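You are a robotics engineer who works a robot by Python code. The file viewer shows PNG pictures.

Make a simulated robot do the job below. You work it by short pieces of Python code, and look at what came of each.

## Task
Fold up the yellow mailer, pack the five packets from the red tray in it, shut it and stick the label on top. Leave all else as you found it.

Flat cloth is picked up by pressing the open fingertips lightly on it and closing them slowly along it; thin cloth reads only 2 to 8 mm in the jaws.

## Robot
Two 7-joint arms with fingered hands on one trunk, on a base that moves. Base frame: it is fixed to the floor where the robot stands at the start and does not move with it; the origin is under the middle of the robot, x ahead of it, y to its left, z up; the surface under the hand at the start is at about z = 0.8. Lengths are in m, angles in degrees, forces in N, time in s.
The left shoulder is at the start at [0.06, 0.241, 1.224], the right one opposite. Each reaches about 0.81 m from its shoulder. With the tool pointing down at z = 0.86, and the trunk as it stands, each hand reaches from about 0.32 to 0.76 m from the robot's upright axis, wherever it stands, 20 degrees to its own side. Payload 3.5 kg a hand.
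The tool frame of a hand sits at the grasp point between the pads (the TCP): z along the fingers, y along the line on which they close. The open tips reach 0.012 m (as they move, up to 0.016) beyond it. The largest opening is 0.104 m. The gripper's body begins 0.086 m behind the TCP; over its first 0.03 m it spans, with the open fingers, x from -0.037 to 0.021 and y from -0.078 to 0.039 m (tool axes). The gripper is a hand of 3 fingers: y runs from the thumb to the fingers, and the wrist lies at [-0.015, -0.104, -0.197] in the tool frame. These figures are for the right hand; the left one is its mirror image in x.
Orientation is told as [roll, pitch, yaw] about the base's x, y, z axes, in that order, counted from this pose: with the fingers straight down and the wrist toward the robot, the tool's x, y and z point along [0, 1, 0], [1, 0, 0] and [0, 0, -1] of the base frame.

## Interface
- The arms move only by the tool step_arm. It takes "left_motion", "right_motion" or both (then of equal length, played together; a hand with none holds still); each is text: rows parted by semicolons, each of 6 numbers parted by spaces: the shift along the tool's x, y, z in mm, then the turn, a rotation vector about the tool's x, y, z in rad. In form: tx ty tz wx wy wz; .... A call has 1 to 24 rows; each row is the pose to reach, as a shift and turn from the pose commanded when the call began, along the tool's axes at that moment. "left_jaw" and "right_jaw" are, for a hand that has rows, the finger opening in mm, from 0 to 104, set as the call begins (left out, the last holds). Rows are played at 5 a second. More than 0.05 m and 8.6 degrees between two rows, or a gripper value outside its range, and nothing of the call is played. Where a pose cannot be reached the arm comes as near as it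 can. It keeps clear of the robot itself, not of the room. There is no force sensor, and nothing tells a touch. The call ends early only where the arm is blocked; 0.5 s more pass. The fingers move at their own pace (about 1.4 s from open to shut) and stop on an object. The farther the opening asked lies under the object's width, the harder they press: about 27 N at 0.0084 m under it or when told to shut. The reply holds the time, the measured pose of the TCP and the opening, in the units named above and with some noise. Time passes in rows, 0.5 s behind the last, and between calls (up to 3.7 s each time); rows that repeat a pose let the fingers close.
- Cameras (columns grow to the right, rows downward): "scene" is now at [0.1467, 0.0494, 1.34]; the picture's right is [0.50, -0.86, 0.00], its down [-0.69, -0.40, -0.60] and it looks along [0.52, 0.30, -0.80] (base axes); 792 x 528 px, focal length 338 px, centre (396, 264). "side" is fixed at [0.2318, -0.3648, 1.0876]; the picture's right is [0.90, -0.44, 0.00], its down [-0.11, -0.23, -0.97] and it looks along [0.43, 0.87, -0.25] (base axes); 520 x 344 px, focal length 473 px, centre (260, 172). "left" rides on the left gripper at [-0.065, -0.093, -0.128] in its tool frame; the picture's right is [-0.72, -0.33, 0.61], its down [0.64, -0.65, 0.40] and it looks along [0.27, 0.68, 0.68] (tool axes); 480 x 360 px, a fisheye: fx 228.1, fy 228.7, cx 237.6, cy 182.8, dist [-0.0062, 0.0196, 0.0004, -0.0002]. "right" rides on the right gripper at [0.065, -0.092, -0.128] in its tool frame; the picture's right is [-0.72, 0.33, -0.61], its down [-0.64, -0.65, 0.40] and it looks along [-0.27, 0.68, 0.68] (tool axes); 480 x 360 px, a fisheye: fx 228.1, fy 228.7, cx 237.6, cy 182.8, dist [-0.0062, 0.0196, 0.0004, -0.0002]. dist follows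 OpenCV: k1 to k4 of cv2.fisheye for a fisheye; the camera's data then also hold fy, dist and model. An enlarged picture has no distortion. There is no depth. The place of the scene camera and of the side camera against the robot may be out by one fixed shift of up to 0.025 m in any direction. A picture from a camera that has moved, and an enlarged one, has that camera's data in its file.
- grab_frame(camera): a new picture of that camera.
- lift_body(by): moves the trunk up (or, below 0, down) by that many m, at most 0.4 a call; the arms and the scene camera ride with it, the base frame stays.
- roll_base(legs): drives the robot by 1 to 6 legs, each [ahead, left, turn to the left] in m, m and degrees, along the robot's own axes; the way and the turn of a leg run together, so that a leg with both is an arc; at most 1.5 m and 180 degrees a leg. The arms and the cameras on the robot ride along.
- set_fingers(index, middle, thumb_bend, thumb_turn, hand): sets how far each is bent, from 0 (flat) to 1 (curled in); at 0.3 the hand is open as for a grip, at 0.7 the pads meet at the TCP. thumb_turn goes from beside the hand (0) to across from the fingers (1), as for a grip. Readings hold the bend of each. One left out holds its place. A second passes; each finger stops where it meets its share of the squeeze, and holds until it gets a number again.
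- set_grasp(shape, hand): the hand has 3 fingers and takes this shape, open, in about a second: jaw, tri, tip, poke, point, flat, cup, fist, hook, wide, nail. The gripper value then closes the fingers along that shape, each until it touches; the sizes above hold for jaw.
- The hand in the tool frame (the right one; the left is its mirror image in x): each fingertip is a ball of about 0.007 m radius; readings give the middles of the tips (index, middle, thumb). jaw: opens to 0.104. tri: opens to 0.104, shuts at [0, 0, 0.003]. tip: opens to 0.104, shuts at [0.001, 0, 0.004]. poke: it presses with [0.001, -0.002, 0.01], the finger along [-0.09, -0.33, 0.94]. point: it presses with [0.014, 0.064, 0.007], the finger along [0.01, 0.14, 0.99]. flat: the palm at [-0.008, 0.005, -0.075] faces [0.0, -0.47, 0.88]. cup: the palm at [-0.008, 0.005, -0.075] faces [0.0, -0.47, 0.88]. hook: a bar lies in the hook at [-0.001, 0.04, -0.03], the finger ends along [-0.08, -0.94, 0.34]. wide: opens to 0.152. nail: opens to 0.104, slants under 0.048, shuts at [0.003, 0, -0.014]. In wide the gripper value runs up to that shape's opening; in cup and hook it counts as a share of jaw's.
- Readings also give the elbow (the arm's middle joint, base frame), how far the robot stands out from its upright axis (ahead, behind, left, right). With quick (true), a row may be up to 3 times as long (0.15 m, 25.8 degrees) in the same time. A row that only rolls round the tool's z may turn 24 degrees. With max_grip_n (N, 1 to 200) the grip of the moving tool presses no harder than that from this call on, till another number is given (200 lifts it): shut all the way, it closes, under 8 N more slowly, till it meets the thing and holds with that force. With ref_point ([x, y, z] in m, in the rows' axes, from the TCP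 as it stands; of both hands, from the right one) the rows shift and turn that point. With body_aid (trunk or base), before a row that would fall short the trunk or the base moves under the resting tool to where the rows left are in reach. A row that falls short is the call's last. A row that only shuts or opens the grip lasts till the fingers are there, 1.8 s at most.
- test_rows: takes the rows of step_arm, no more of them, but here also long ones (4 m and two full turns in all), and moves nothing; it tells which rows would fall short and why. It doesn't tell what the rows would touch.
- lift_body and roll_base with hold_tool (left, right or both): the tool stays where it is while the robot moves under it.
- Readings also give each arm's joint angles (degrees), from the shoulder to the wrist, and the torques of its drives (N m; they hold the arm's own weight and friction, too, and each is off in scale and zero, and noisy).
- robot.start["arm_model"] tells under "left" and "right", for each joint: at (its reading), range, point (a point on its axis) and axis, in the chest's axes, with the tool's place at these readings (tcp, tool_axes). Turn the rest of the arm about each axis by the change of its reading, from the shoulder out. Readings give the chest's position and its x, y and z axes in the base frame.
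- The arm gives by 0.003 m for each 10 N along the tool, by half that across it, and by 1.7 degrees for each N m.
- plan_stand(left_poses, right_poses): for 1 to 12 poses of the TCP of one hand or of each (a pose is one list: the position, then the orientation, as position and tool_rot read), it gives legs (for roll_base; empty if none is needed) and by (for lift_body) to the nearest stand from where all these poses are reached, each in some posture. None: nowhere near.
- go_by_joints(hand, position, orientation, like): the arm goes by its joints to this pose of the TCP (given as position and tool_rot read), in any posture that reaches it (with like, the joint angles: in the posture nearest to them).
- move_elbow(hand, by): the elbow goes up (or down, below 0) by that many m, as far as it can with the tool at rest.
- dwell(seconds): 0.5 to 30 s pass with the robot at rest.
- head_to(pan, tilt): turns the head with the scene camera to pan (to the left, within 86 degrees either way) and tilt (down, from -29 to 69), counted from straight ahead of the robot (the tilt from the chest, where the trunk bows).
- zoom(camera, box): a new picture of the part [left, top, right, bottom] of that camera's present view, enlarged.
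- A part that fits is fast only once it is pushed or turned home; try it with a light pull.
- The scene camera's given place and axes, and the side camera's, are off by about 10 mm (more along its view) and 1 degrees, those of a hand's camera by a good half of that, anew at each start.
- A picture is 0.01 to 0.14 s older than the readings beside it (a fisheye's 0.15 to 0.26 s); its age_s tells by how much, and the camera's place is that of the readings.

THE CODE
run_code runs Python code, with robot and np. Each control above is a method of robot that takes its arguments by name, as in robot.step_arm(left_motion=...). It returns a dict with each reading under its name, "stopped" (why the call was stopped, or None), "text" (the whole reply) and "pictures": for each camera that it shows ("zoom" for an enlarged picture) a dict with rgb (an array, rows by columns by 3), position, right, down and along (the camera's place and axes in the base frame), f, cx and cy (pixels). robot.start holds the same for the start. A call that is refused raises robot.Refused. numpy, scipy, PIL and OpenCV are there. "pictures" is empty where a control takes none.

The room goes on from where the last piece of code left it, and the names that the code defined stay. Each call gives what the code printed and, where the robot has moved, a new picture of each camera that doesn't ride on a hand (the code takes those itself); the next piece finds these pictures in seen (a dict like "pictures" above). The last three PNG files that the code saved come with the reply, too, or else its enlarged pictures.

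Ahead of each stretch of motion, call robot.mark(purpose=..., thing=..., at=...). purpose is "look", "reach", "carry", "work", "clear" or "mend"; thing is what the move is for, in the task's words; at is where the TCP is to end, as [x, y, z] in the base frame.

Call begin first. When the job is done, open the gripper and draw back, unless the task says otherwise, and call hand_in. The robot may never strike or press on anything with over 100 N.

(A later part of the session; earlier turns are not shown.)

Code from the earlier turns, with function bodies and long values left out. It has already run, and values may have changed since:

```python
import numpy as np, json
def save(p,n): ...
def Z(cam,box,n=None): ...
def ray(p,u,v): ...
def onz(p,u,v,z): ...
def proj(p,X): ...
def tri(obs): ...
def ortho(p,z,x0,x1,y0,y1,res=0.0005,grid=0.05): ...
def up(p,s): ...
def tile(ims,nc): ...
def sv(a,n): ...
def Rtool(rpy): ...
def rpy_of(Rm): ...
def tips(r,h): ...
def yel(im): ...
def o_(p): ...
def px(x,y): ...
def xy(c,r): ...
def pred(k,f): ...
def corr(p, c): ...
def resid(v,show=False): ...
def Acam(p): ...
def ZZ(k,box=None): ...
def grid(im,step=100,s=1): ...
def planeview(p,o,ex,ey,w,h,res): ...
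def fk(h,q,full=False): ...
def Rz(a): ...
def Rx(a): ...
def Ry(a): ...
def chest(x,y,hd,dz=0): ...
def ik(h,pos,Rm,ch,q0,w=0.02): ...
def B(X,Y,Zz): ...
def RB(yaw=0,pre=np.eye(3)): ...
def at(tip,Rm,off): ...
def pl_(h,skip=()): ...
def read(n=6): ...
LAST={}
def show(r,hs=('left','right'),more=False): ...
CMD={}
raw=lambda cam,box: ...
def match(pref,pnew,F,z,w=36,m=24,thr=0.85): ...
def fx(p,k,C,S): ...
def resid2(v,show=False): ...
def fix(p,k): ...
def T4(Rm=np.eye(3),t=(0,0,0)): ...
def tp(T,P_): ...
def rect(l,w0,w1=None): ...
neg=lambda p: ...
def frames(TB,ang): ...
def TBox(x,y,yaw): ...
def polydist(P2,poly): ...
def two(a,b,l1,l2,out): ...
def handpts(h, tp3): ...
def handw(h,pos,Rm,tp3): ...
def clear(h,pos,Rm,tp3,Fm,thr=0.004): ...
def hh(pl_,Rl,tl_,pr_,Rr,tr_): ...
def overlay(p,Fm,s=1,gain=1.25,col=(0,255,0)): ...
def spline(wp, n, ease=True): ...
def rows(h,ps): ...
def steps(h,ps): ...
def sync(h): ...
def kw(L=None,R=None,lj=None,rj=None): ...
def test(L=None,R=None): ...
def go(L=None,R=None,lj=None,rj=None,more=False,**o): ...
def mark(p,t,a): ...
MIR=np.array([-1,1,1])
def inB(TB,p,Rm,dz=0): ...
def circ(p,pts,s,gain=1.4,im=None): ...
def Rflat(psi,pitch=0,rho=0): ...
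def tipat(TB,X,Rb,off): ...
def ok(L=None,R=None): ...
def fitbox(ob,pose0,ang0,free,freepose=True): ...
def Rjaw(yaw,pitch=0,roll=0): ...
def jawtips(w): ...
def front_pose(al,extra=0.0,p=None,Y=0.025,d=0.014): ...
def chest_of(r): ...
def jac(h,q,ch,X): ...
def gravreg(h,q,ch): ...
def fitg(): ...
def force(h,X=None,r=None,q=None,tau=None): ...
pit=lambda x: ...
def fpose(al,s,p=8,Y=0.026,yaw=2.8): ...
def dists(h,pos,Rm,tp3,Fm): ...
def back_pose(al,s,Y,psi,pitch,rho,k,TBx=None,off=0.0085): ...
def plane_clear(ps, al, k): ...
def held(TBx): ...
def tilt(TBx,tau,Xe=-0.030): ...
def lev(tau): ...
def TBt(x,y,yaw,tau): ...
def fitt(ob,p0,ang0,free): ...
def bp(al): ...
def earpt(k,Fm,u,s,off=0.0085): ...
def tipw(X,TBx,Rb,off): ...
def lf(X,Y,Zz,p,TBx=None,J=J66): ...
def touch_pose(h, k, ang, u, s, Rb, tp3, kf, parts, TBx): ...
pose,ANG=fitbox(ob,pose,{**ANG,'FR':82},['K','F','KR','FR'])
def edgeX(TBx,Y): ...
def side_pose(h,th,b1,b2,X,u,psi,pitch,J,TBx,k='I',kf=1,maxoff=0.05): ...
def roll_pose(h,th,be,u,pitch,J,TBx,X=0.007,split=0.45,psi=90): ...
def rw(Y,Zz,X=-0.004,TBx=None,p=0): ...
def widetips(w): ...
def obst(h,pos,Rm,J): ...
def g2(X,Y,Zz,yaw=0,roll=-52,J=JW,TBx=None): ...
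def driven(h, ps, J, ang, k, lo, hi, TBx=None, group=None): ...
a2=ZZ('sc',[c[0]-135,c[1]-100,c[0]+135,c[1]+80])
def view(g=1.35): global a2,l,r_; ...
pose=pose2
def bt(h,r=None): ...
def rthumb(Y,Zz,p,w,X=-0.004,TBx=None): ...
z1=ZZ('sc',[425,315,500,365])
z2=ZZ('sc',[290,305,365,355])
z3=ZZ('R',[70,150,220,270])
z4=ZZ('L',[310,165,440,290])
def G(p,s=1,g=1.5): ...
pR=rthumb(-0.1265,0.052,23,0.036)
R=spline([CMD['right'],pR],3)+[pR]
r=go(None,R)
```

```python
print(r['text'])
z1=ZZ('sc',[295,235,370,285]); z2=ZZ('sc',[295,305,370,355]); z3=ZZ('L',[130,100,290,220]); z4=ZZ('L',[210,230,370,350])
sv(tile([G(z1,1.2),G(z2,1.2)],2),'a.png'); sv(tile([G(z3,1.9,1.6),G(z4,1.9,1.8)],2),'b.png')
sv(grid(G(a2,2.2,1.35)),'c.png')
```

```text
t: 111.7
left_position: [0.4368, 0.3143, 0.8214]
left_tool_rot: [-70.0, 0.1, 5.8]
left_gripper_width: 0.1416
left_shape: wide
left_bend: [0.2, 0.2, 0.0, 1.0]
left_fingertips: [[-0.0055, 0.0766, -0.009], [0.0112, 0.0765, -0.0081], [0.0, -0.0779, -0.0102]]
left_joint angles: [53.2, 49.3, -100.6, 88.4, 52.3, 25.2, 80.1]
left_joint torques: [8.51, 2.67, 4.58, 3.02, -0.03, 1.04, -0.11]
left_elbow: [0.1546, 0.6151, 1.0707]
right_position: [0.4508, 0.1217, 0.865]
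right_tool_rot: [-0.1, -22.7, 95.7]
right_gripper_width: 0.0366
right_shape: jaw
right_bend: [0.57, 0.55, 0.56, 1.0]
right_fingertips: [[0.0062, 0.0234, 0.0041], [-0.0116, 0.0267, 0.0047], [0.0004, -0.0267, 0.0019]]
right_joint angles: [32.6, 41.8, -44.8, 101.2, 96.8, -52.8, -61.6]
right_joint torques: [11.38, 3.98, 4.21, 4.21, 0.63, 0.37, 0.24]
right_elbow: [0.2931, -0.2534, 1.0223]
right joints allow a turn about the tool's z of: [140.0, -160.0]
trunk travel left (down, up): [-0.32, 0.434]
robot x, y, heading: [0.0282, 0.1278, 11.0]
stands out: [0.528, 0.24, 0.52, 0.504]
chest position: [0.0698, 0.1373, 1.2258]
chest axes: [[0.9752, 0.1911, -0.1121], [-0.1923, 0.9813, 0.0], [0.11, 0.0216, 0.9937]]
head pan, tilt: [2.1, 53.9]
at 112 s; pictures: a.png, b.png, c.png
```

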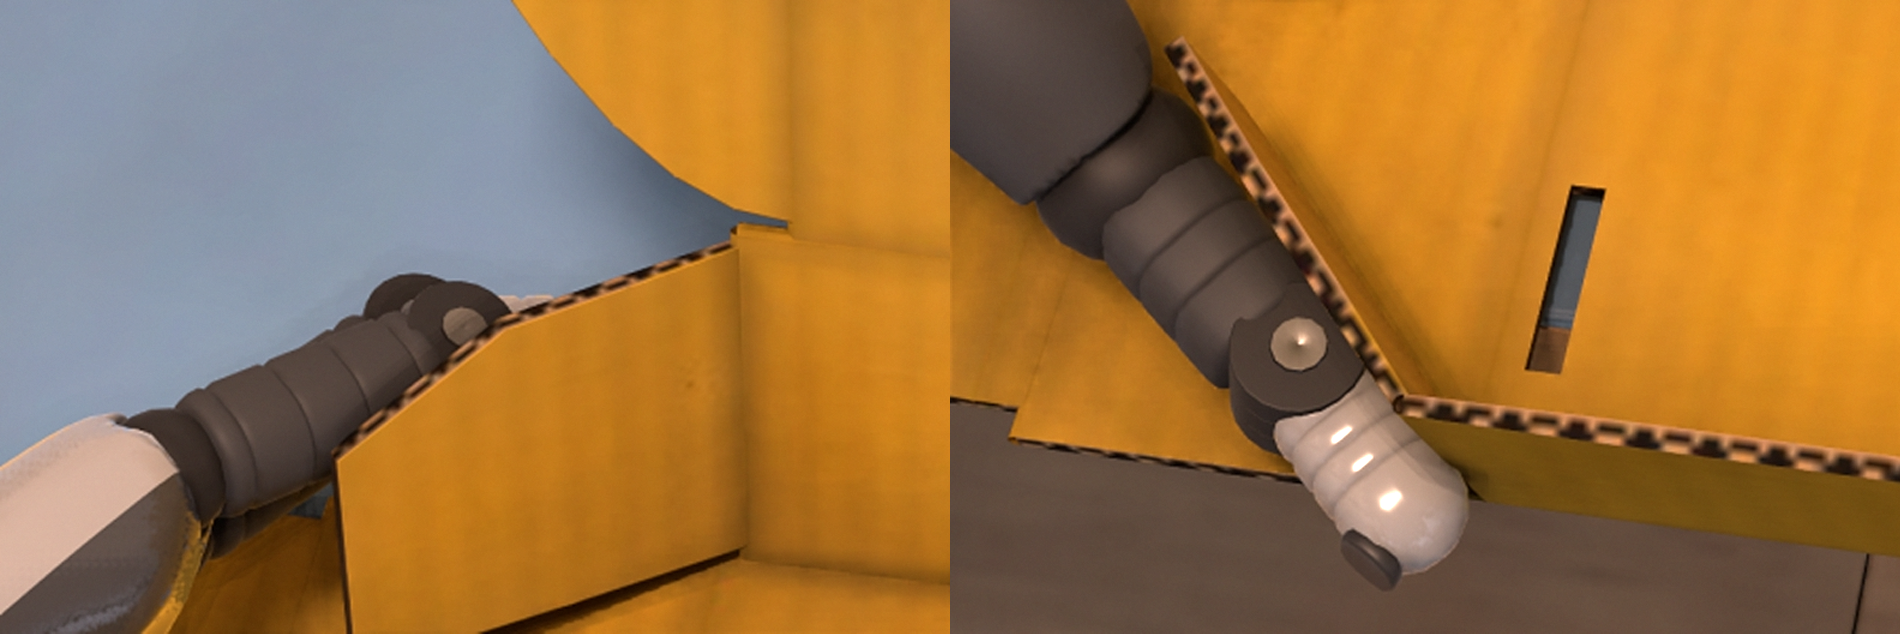

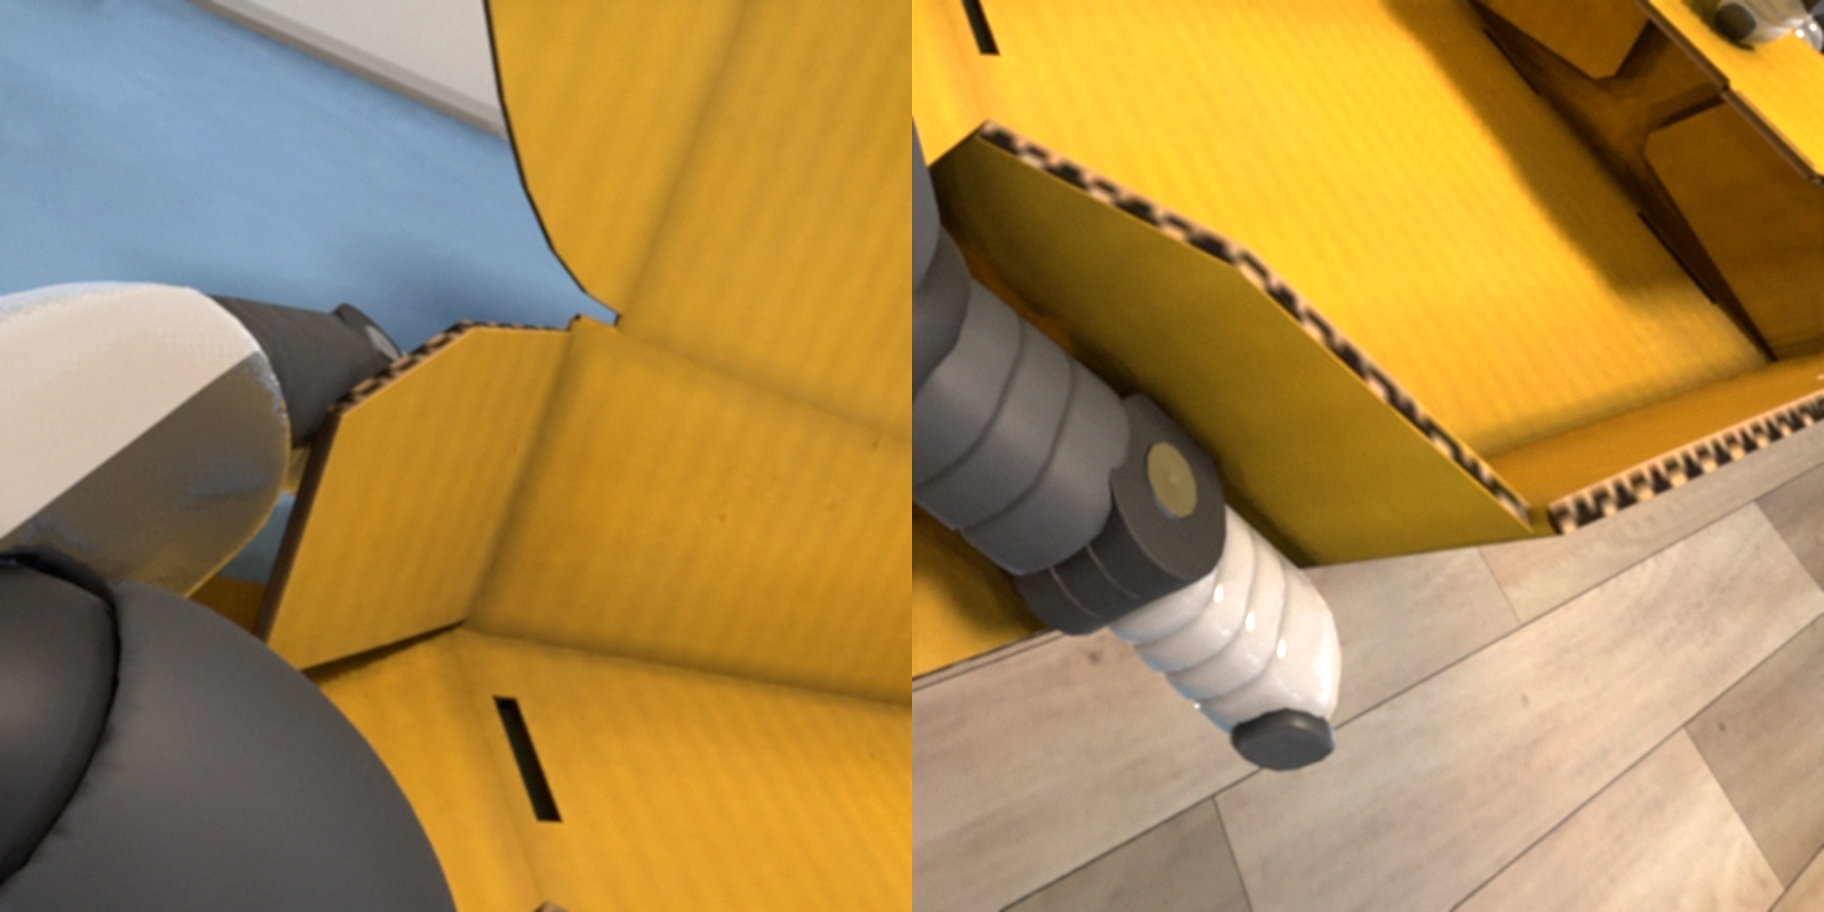

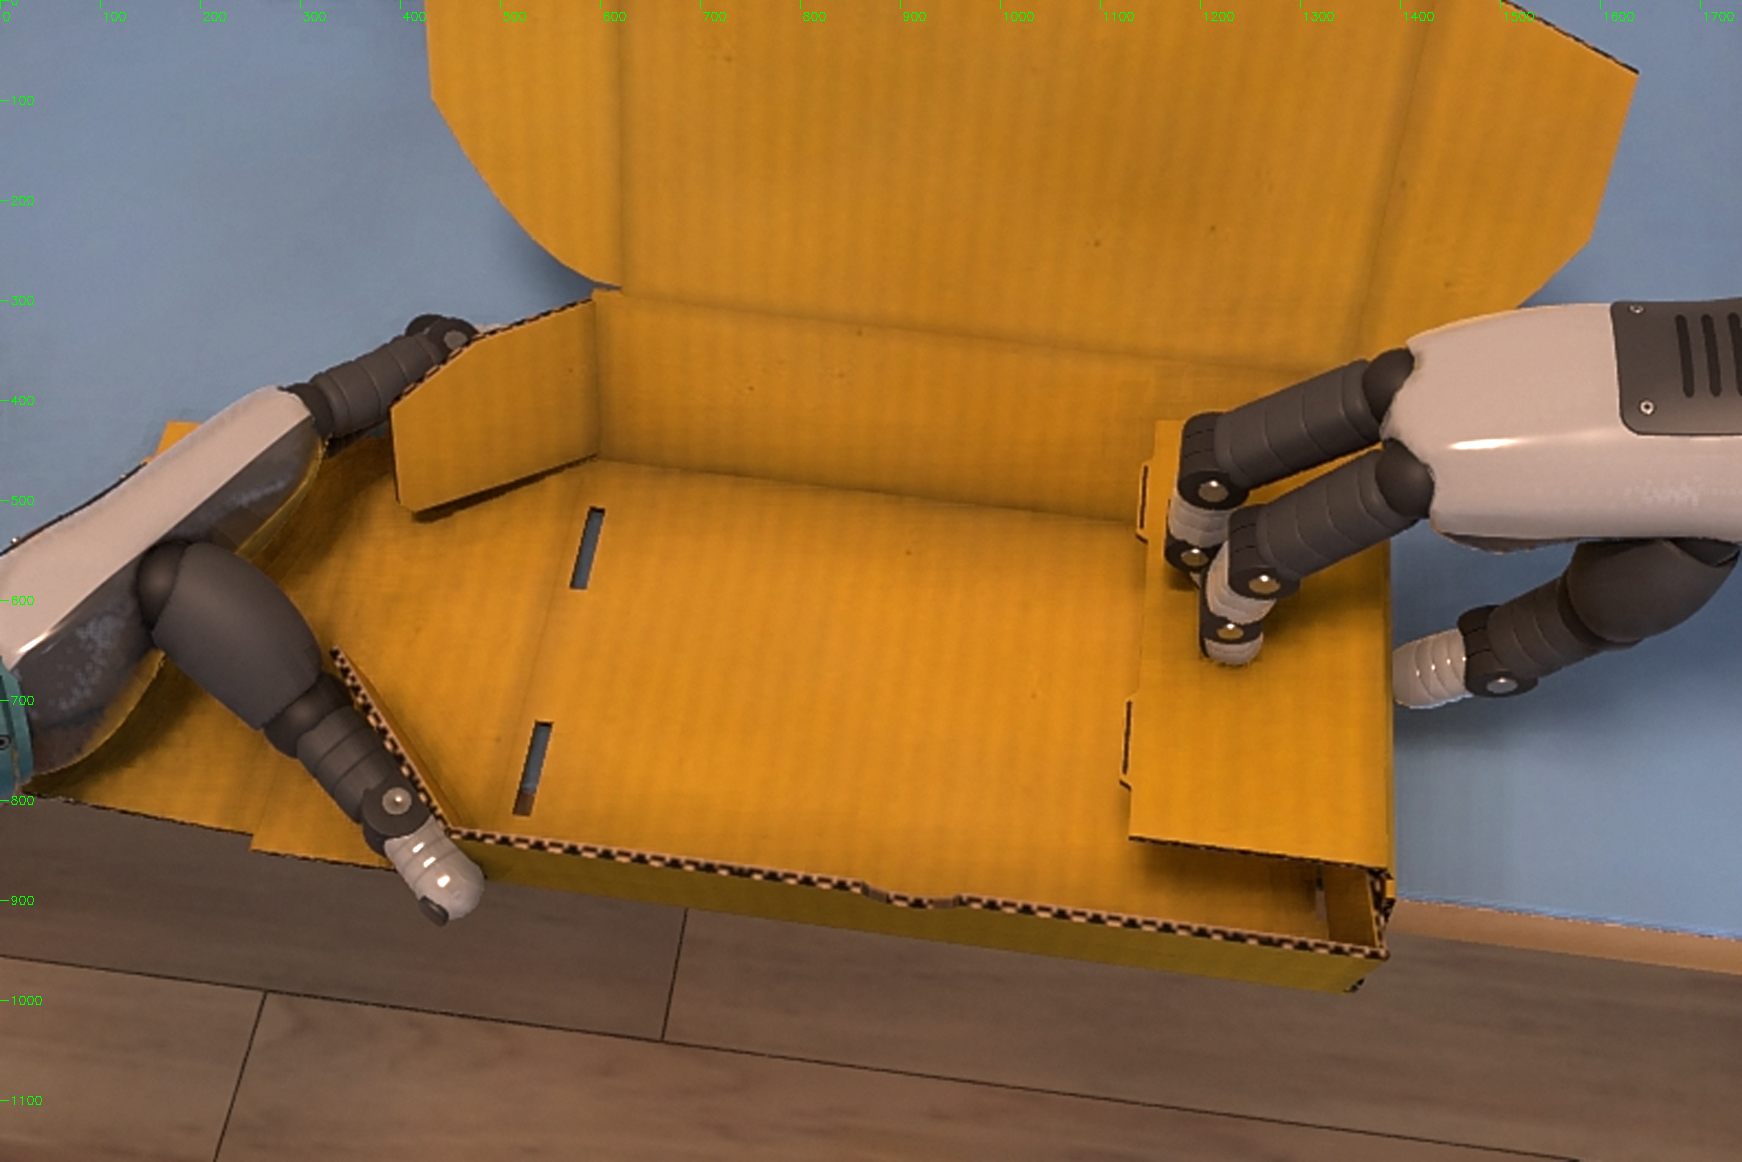

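```python
ob=[(a2,2.2,588,548,'base',(0.0335,0.101)),(a2,2.2,533,768,'base',(-0.0335,0.101)),(a2,2.2,599,457,'base',(0.062,0.1045)),
(a2,2.2,1386,955,'F',(0.057,0.1045,0)),(a2,2.2,451,831,'F',(0.057,-0.1045,0)),(a2,2.2,594,292,'K',(0.0575,0.1045)),
(a2,2.2,1129,837,'RI',(0.0545,-0.058,0)),(a2,2.2,414,513,'KL',(0.055,-0.002)),(a2,2.2,336,650,'FL',(0.0595,0.04,0)),(a2,2.2,1638,71,'DR',(0.0485,0.1)),(a2,2.2,251,849,'LO',(0.057,0.065)),(a2,2.2,432,98,'DL',(0.0485,-0.054))]
pose2,an2=fitbox(ob,pose,ANG,['F','K','FL','KL','RI','DR'])
pose=pose2; ANG.update(an2); TB=TBox(*pose); iT=np.linalg.inv(TB)
print(bt('left'),bt('right'))
Jm=np.array(LAST['left_fingertips'])*MIR
print(clear('left',np.array(LAST['left_position']),Rtool(LAST['left_tool_rot']),Jm,frames(TB,ANG),0.005))
sv(overlay(a2,frames(TB,ANG),1.6),'b.png')
```

```text
pose [0.4462 0.2141 5.695 ] {'F': 76.0, 'FR': 98.0, 'FL': 46.2, 'K': 72.2, 'lid': -0.6, 'DR': 9.4, 'KR': 98.0, 'KL': 35.6, 'RO': 90.0, 'RS': 45.0, 'RI': 50.8} res [0.9 0.8 1.7 2.1 0.8 1.4 0.3 1.2 0.8 2.5 2.2 1.8]
[[ 77.2 107.3  29. ]
 [ 77.1 112.2  13. ]
 [-77.3 110.   24.5]] [[ -10.8  -69.3   69.7]
 [   7.   -66.    70.5]
 [  -5.  -116.3   52.4]]
['F/thumb:1', 'K/index:-3', 'K/middle:4', 'FL/thumb:1', 'KL/index1:-4', 'KL/index:-3', 'KL/middle:4']
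at 112 s; pictures: b.png
```

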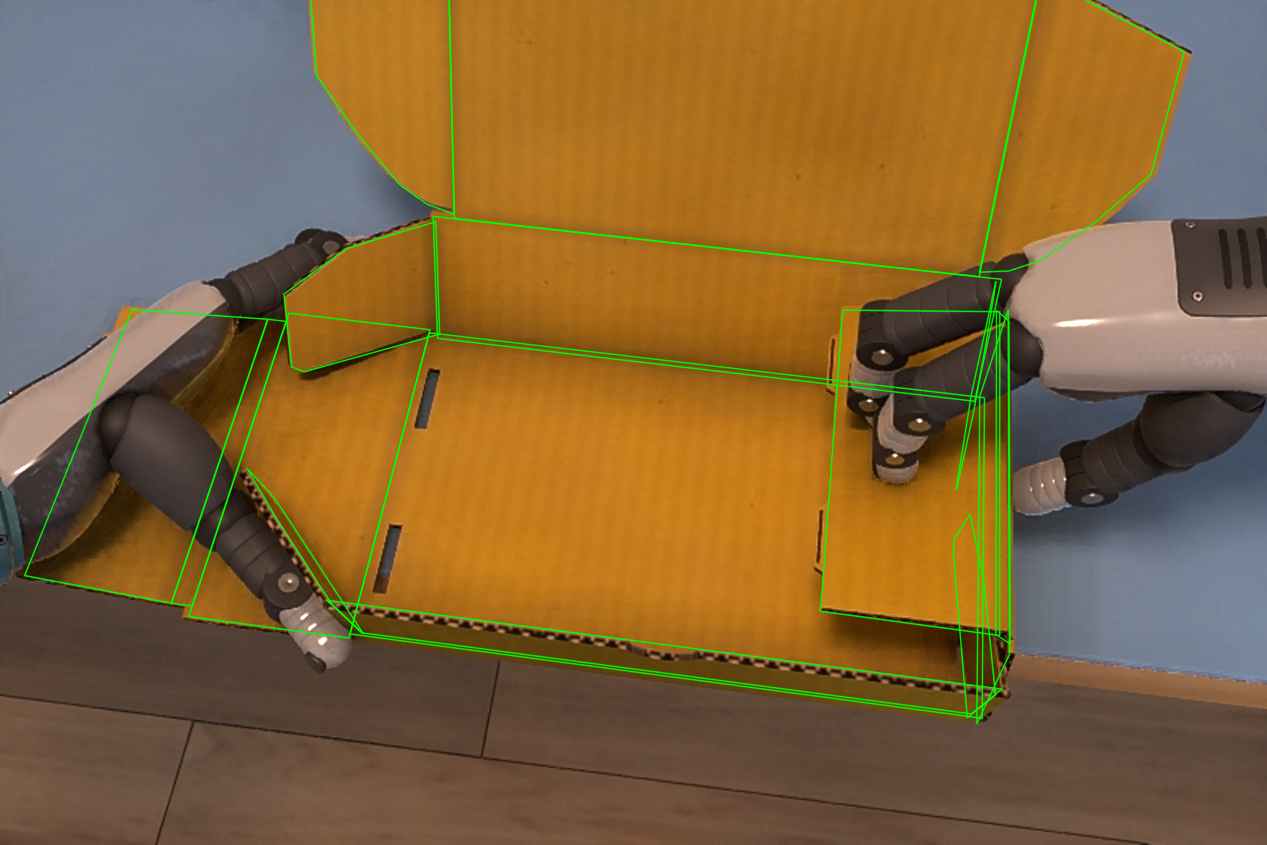

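```python
J70=jawtips(0.070)
sync('left')
pA=g2(0.002,0.142,0.034,0,-70,J70)
L=spline([CMD['left'],pA],5)+[pA]
print(ok(L,None),obst('left',*pA,J70),clear('left',*pA,J70,frames(TB,{**ANG,'FL':50,'KL':50}),0.004))
for Y,a_ in ((0.113,90),(0.095,118),(0.08,138),(0.07,148)):
    ps=g2(0.001,Y,0.034,0,-70,J70); print(Y,a_,clear('left',*ps,J70,frames(TB,{**ANG,'FL':a_,'KL':a_}),0.004))
mark('work','left ears of the yellow mailer',pA[0])
r=go(L,None,lj=70,max_grip_n=12)
print(bt('left'),bt('right'),force('left'),force('right'))
view()
```

```text
True {'orange cap': 45, 'blue cap': 172, 'card': 69} ['FL/thumb:2', 'KL/index:1']
0.113 90 ['FL/thumb:1', 'KL/index:-1', 'KL/middle:4']
0.095 118 ['FL/thumb:-2', 'KL/index:-4', 'KL/middle:-2']
0.08 138 ['FL/thumb:-3', 'KL/index:-4', 'KL/middle:-4']
0.07 148 ['FL/thumb:-2', 'KL/index:-2', 'KL/middle:-4']
t 113.5 stopped: None
left: p[0.4343, 0.359, 0.8337] r[-70.0, -0.1, 5.4] w0.1165 b[0.29, 0.29, 0.1, 1.0] q[58.8, 53.8, -106.4, 86.9, 46.0, 30.6, 89.6] dev mm [ 0.  -0.8  0.9] deg [ 0.  -0.1 -0.3]
right: p[0.4509, 0.1218, 0.8652] r[-0.1, -22.7, 95.6] w0.0345 b[0.58, 0.56, 0.57, 1.0] q[32.7, 41.8, -44.8, 101.2, 96.8, -52.8, -61.6] dev mm [-0.7 -1.3 -0.3] deg [-0.3 -0.1 -0. ]
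[[ 62.6 142.   38.6]
 [ 63.4 146.1  22.3]
 [-62.8 146.8  33.1]] [[ -10.6  -69.2   69.9]
 [   6.8  -68.    71.5]
 [  -4.9 -116.3   52.6]] [0.6 0.7 0.3] [ 0.  -0.7  0.9]
at 114 s; pictures: scene, side, a.png, b.png
```

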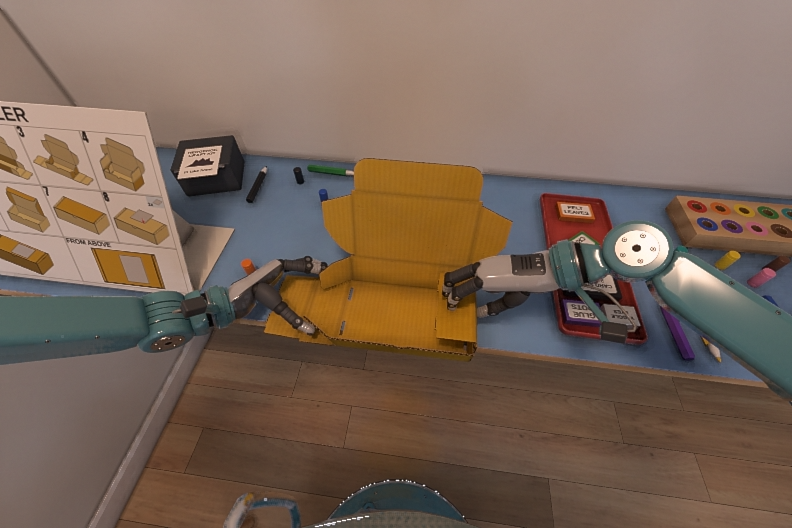

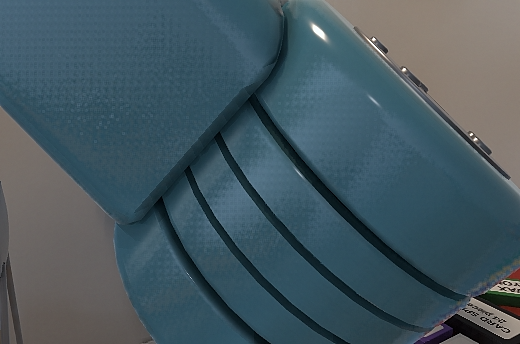

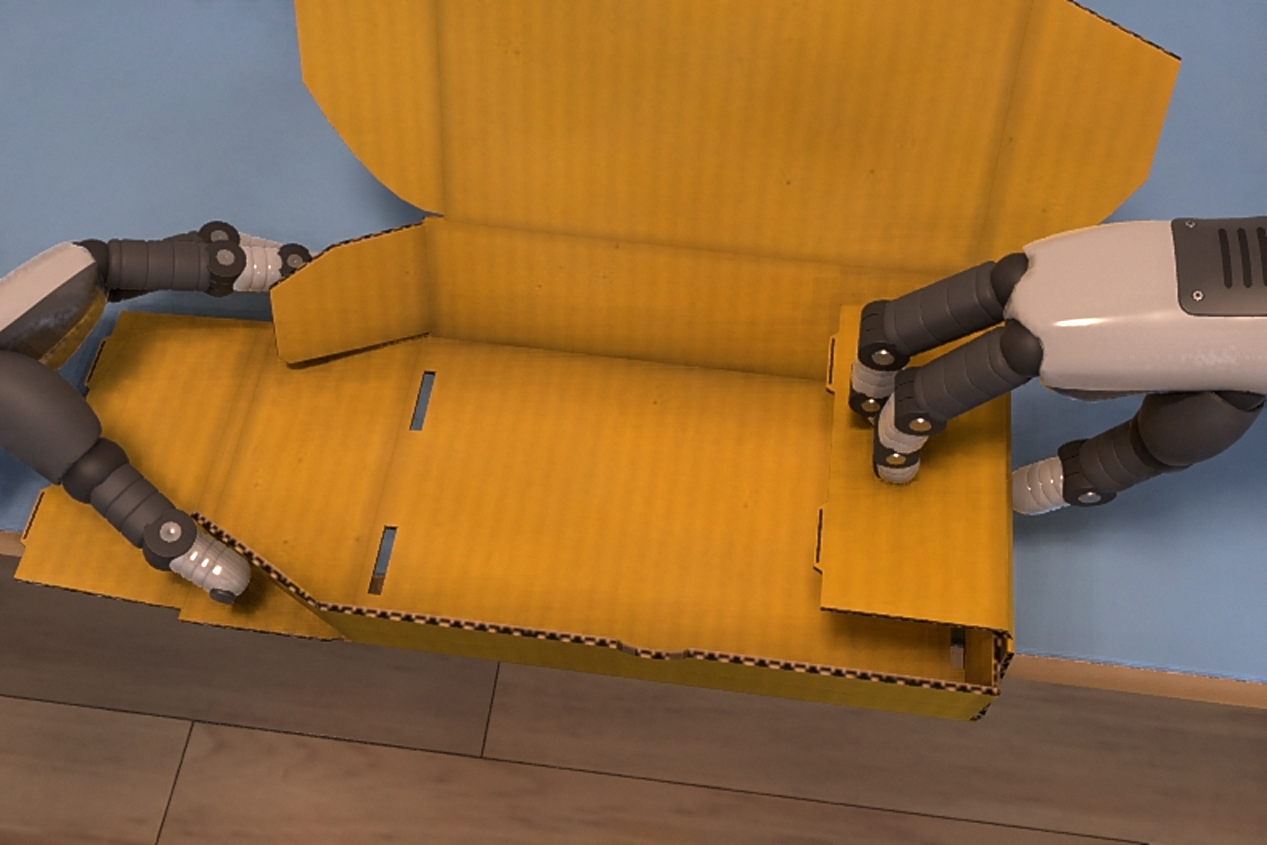

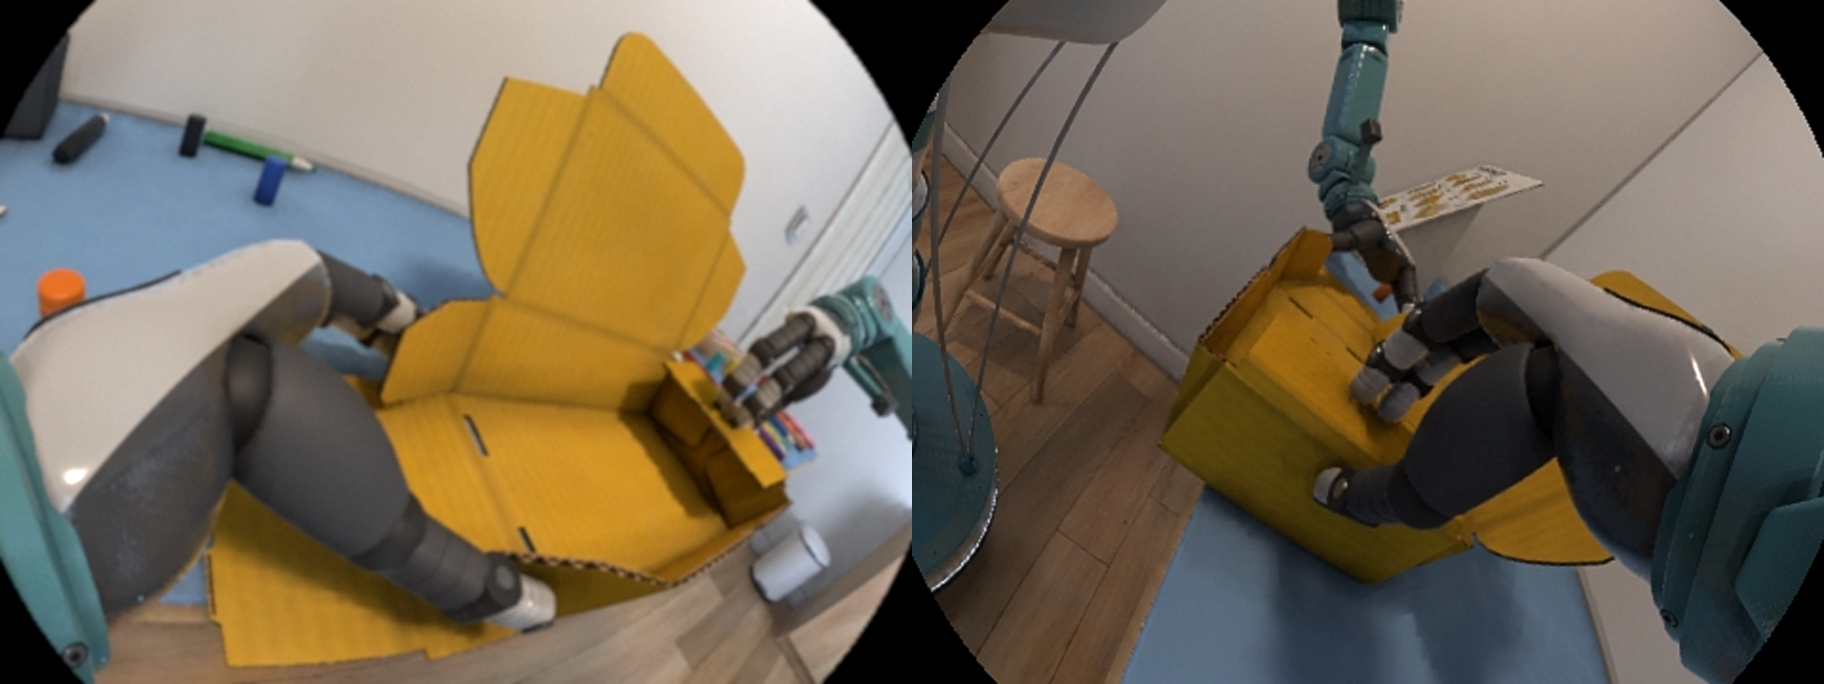

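```python
sv(grid(G(a2,2.2,1.35)),'c.png')
print(r['text'][:700])
```

```text
t: 113.5
left_position: [0.4343, 0.359, 0.8337]
left_tool_rot: [-70.0, -0.1, 5.4]
left_gripper_width: 0.1165
left_shape: wide
left_bend: [0.29, 0.29, 0.1, 1.0]
left_fingertips: [[-0.006, 0.0601, 0.001], [0.0107, 0.0608, 0.0027], [0.0004, -0.0654, -0.0011]]
left_joint angles: [58.8, 53.8, -106.4, 86.9, 46.0, 30.6, 89.6]
left_joint torques: [7.98, 3.28, 4.31, 2.05, 0.03, 0.83, -0.02]
left_elbow: [0.1496, 0.6306, 1.0968]
right_position: [0.4509, 0.1218, 0.8652]
right_tool_rot: [-0.1, -22.7, 95.6]
right_gripper_width: 0.0345
right_shape: jaw
right_bend: [0.58, 0.56, 0.57, 1.0]
right_fingertips: [[0.0062, 0.0234, 0.0041], [-0.0112, 0.0251, 0.0032], [0.0004, -0.0267, 0.0019]]
right_joint angles: [
at 114 s; pictures: c.png
```

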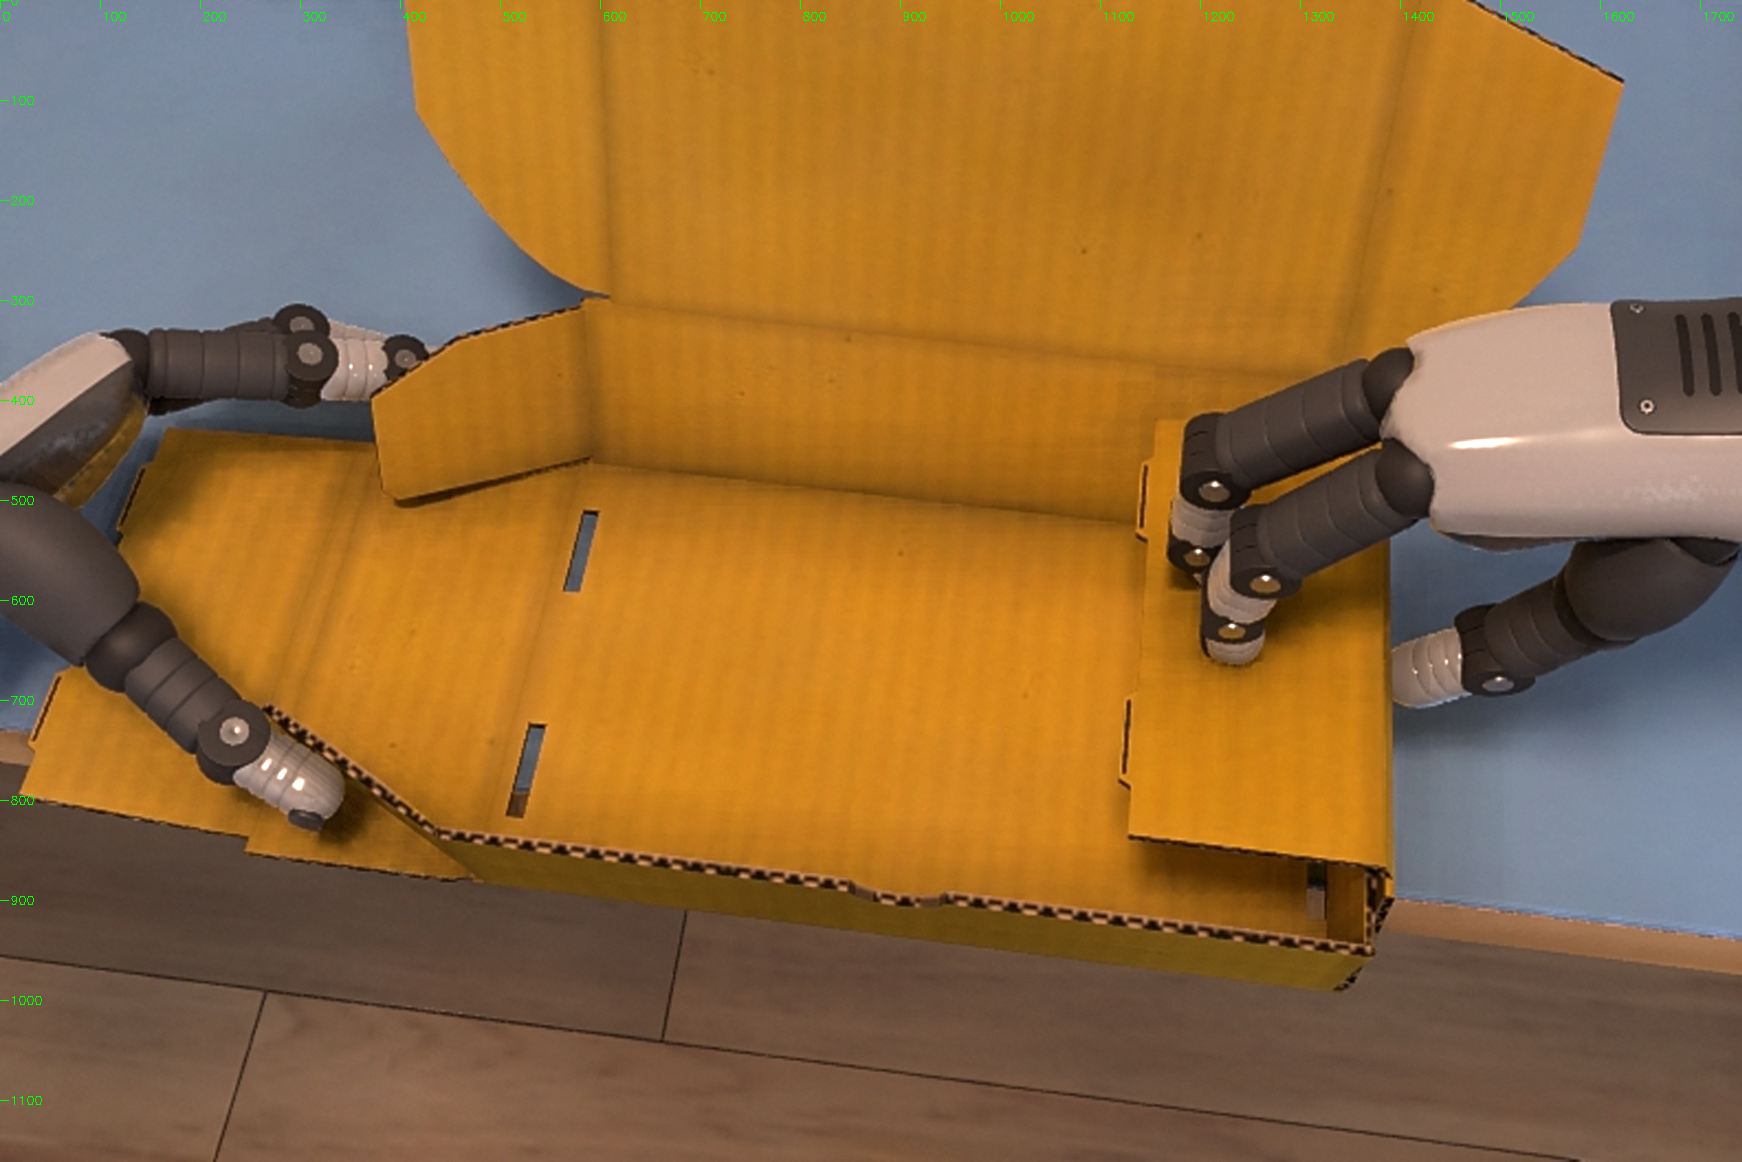

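```python
ob=[(a2,2.2,581,551,'base',(0.0335,0.101)),(a2,2.2,526,770,'base',(-0.0335,0.101)),(a2,2.2,592,460,'base',(0.062,0.1045)),
(a2,2.2,1372,950,'F',(0.057,0.1045,0)),(a2,2.2,441,833,'F',(0.057,-0.1045,0)),(a2,2.2,584,300,'K',(0.0575,0.1045)),
(a2,2.2,1129,836,'RI',(0.0545,-0.058,0)),(a2,2.2,399,500,'KL',(0.055,-0.002)),(a2,2.2,267,708,'FL',(0.0595,0.04,0)),(a2,2.2,1622,82,'DR',(0.0485,0.1)),(a2,2.2,246,851,'LO',(0.057,0.065)),(a2,2.2,417,110,'DL',(0.0485,-0.054)),(a2,2.2,167,429,'LI',(0.0545,-0.058)),(a2,2.2,20,792,'LI',(0.0545,0.058))]
pose2,an2=fitbox(ob,pose,ANG,['F','K','FL','KL','RI','DR'])
pose=pose2; ANG.update(an2); TB=TBox(*pose); iT=np.linalg.inv(TB)
print(bt('left'),bt('right'))
for i,j in enumerate(tips(LAST,'left')): print(proj(a2,j)*2.2)
```

```text
pose [0.446  0.2162 6.1108] {'F': 75.9, 'FR': 98.0, 'FL': 27.7, 'K': 74.1, 'lid': -0.6, 'DR': 11.6, 'KR': 98.0, 'KL': 27.7, 'RO': 90.0, 'RS': 45.0, 'RI': 52.0} res [0.5 0.7 1.1 0.6 0.3 0.6 2.  0.4 0.9 1.2 1.3 0.9 1.1 1.6]
[[ 63.6 139.5  38.6]
 [ 64.3 143.6  22.3]
 [-61.9 145.2  33.1]] [[ -11.2  -71.2   69.9]
 [   6.2  -70.1   71.5]
 [  -5.8 -118.3   52.6]]
[452.8609005  371.02037953]
[448.01947482 402.05924394]
[305.76550214 795.33297607]
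at 114 s; pictures: none, as the robot has not moved
```

```python
mark('work','left ears of the yellow mailer',CMD['left'][0])
r=robot.set_fingers(index=0.43,middle=0.43,thumb_bend=0.42,hand='left'); show(r,more=True)
print(bt('left'),bt('right'),force('left'),force('right'))
view()
```

```text
t 114.8 stopped: None
left: p[0.4342, 0.3586, 0.8336] r[-70.0, 0.0, 5.3] w0.1017 b[0.3, 0.46, 0.36, 0.97] q[58.8, 53.8, -106.4, 86.9, 46.0, 30.6, 89.5] dev mm [-0.1 -1.2  0.8] deg [-0.   0.  -0.4]
   tips(tool) [[-0.007, 0.0586, 0.002], [0.0111, 0.0387, 0.0035], [-0.0013, -0.0572, 0.0017]] tau [8.4, 3.35, 4.79, 2.28, 0.07, 0.96, -0.04] elbow [0.1477, 0.6294, 1.0967]
right: p[0.4508, 0.1217, 0.8652] r[-0.1, -22.7, 95.7] w0.0345 b[0.58, 0.56, 0.57, 1.0] q[32.7, 41.8, -44.8, 101.2, 96.8, -52.8, -61.6] dev mm [-0.8 -1.4 -0.3] deg [-0.3 -0.1  0.1]
   tips(tool) [[0.0062, 0.0234, 0.0041], [-0.0112, 0.0251, 0.0032], [0.0004, -0.0267, 0.0019]] tau [10.48, 3.7, 4.32, 3.77, 0.44, 0.3, 0.23] elbow [0.2931, -0.2534, 1.0223]
[[ 61.9 137.7  39. ]
 [ 42.1 142.8  21.5]
 [-53.8 141.6  33.7]] [[ -11.4  -71.3   69.9]
 [   6.   -70.2   71.5]
 [  -5.9 -118.4   52.6]] [ 0.3  0.8 -0.4] [-0.2 -1.5  1.7]
at 115 s; pictures: scene, side, a.png, b.png
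```

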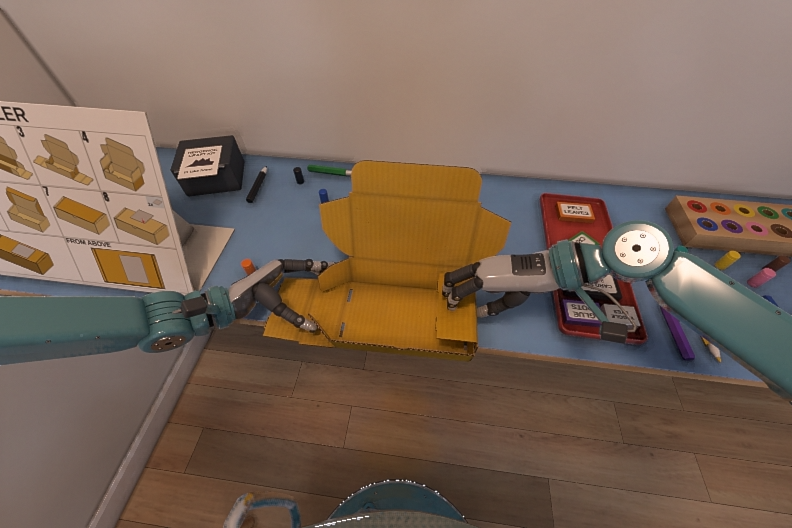

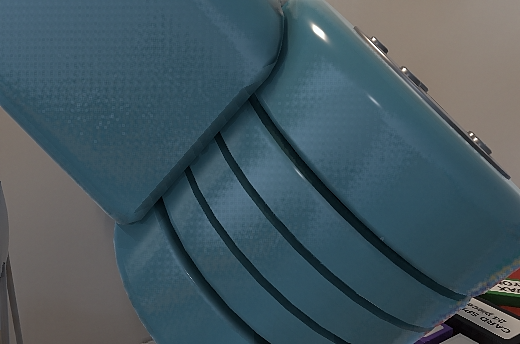

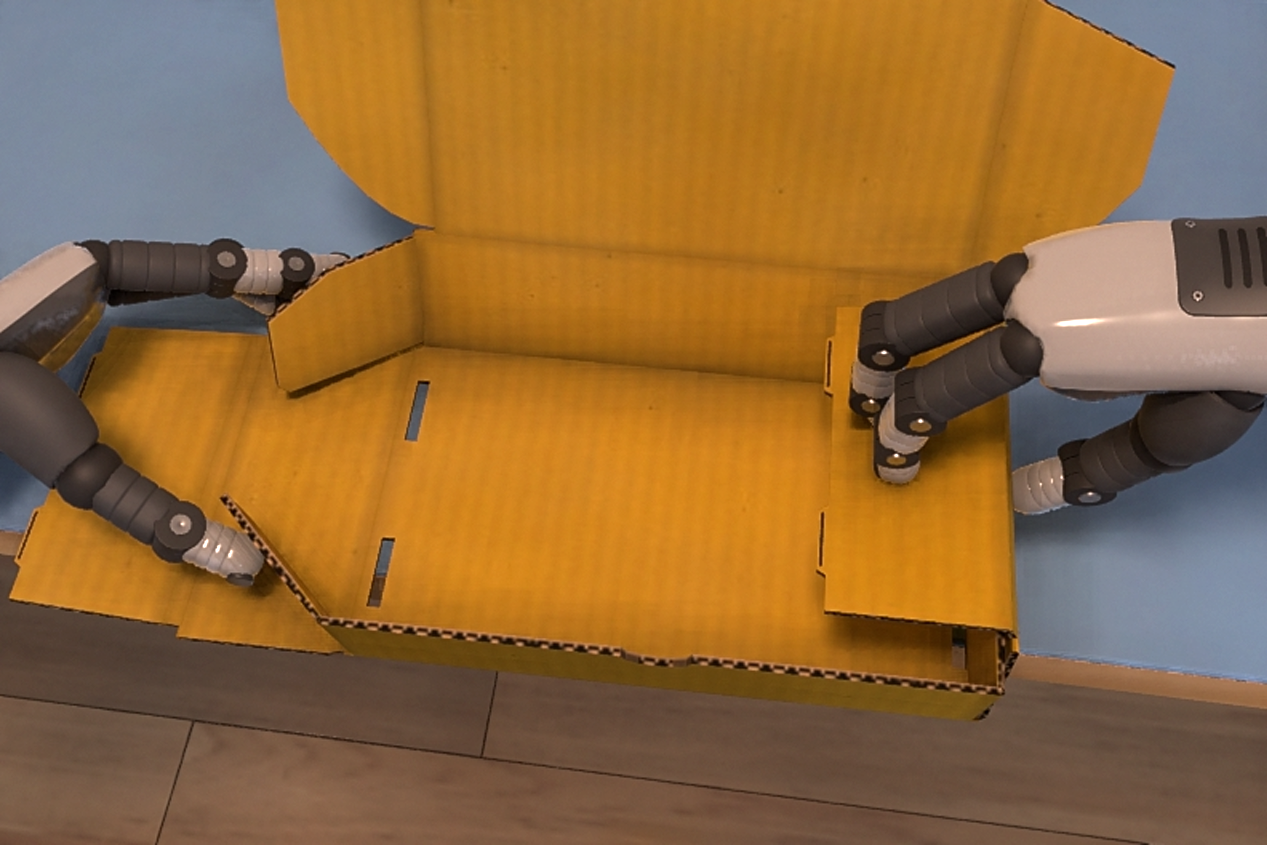

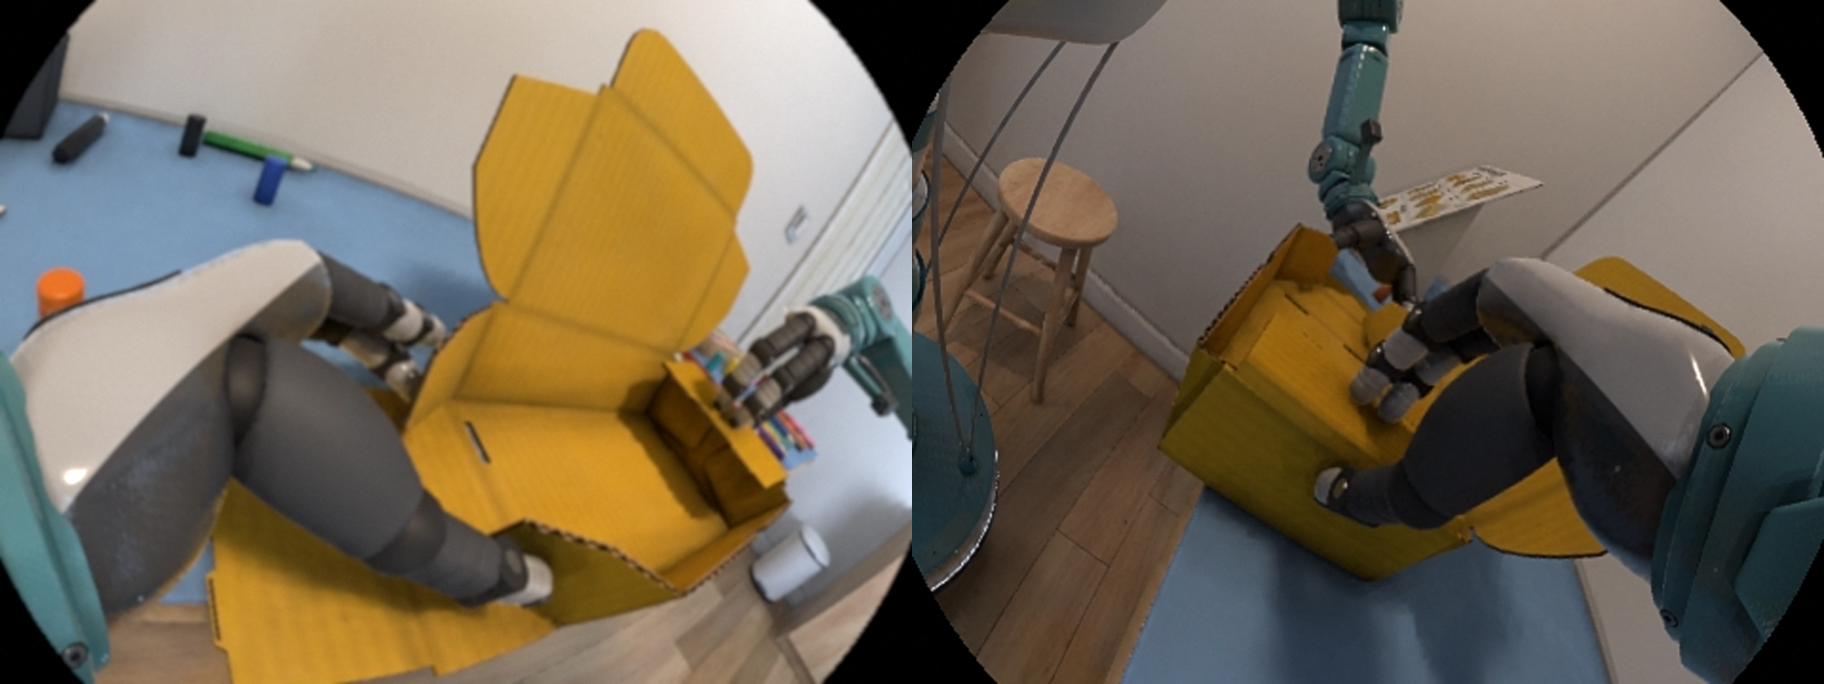

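```python
r=robot.set_fingers(index=0.46,thumb_bend=0.47,hand='left'); show(r,more=True)
print(bt('left'),bt('right'),force('left'),force('right'))
view(); sv(grid(G(a2,2.2,1.35)),'a.png')
```

```text
t 115.9 stopped: None
left: p[0.4343, 0.3588, 0.8338] r[-70.0, 0.0, 5.3] w0.086 b[0.33, 0.44, 0.4, 0.98] q[58.8, 53.8, -106.4, 86.9, 46.0, 30.6, 89.6] dev mm [ 0. -1.  1.] deg [-0.   0.  -0.4]
   tips(tool) [[-0.0072, 0.054, 0.0034], [0.0111, 0.0412, 0.0032], [-0.0018, -0.0466, 0.0035]] tau [8.24, 2.95, 4.49, 2.28, 0.04, 0.9, -0.1] elbow [0.1488, 0.631, 1.0956]
right: p[0.4509, 0.1217, 0.8653] r[-0.1, -22.7, 95.6] w0.0345 b[0.58, 0.56, 0.57, 1.0] q[32.7, 41.8, -44.8, 101.2, 96.8, -52.8, -61.5] dev mm [-0.7 -1.4 -0.2] deg [-0.3 -0.1 -0. ]
   tips(tool) [[0.0062, 0.0234, 0.0041], [-0.0112, 0.0251, 0.0032], [0.0004, -0.0267, 0.0019]] tau [10.53, 3.99, 4.15, 3.48, 0.53, 0.24, 0.19] elbow [0.2931, -0.2534, 1.0223]
[[ 57.4 136.6  38.9]
 [ 44.7 143.2  21.8]
 [-43.2 139.8  33.8]] [[ -11.2  -71.3   70. ]
 [   6.2  -70.2   71.6]
 [  -5.8 -118.4   52.7]] [0.1 1.4 0.2] [-0.1 -1.1  1.7]
at 116 s; pictures: scene, side, b.png, a.png
```

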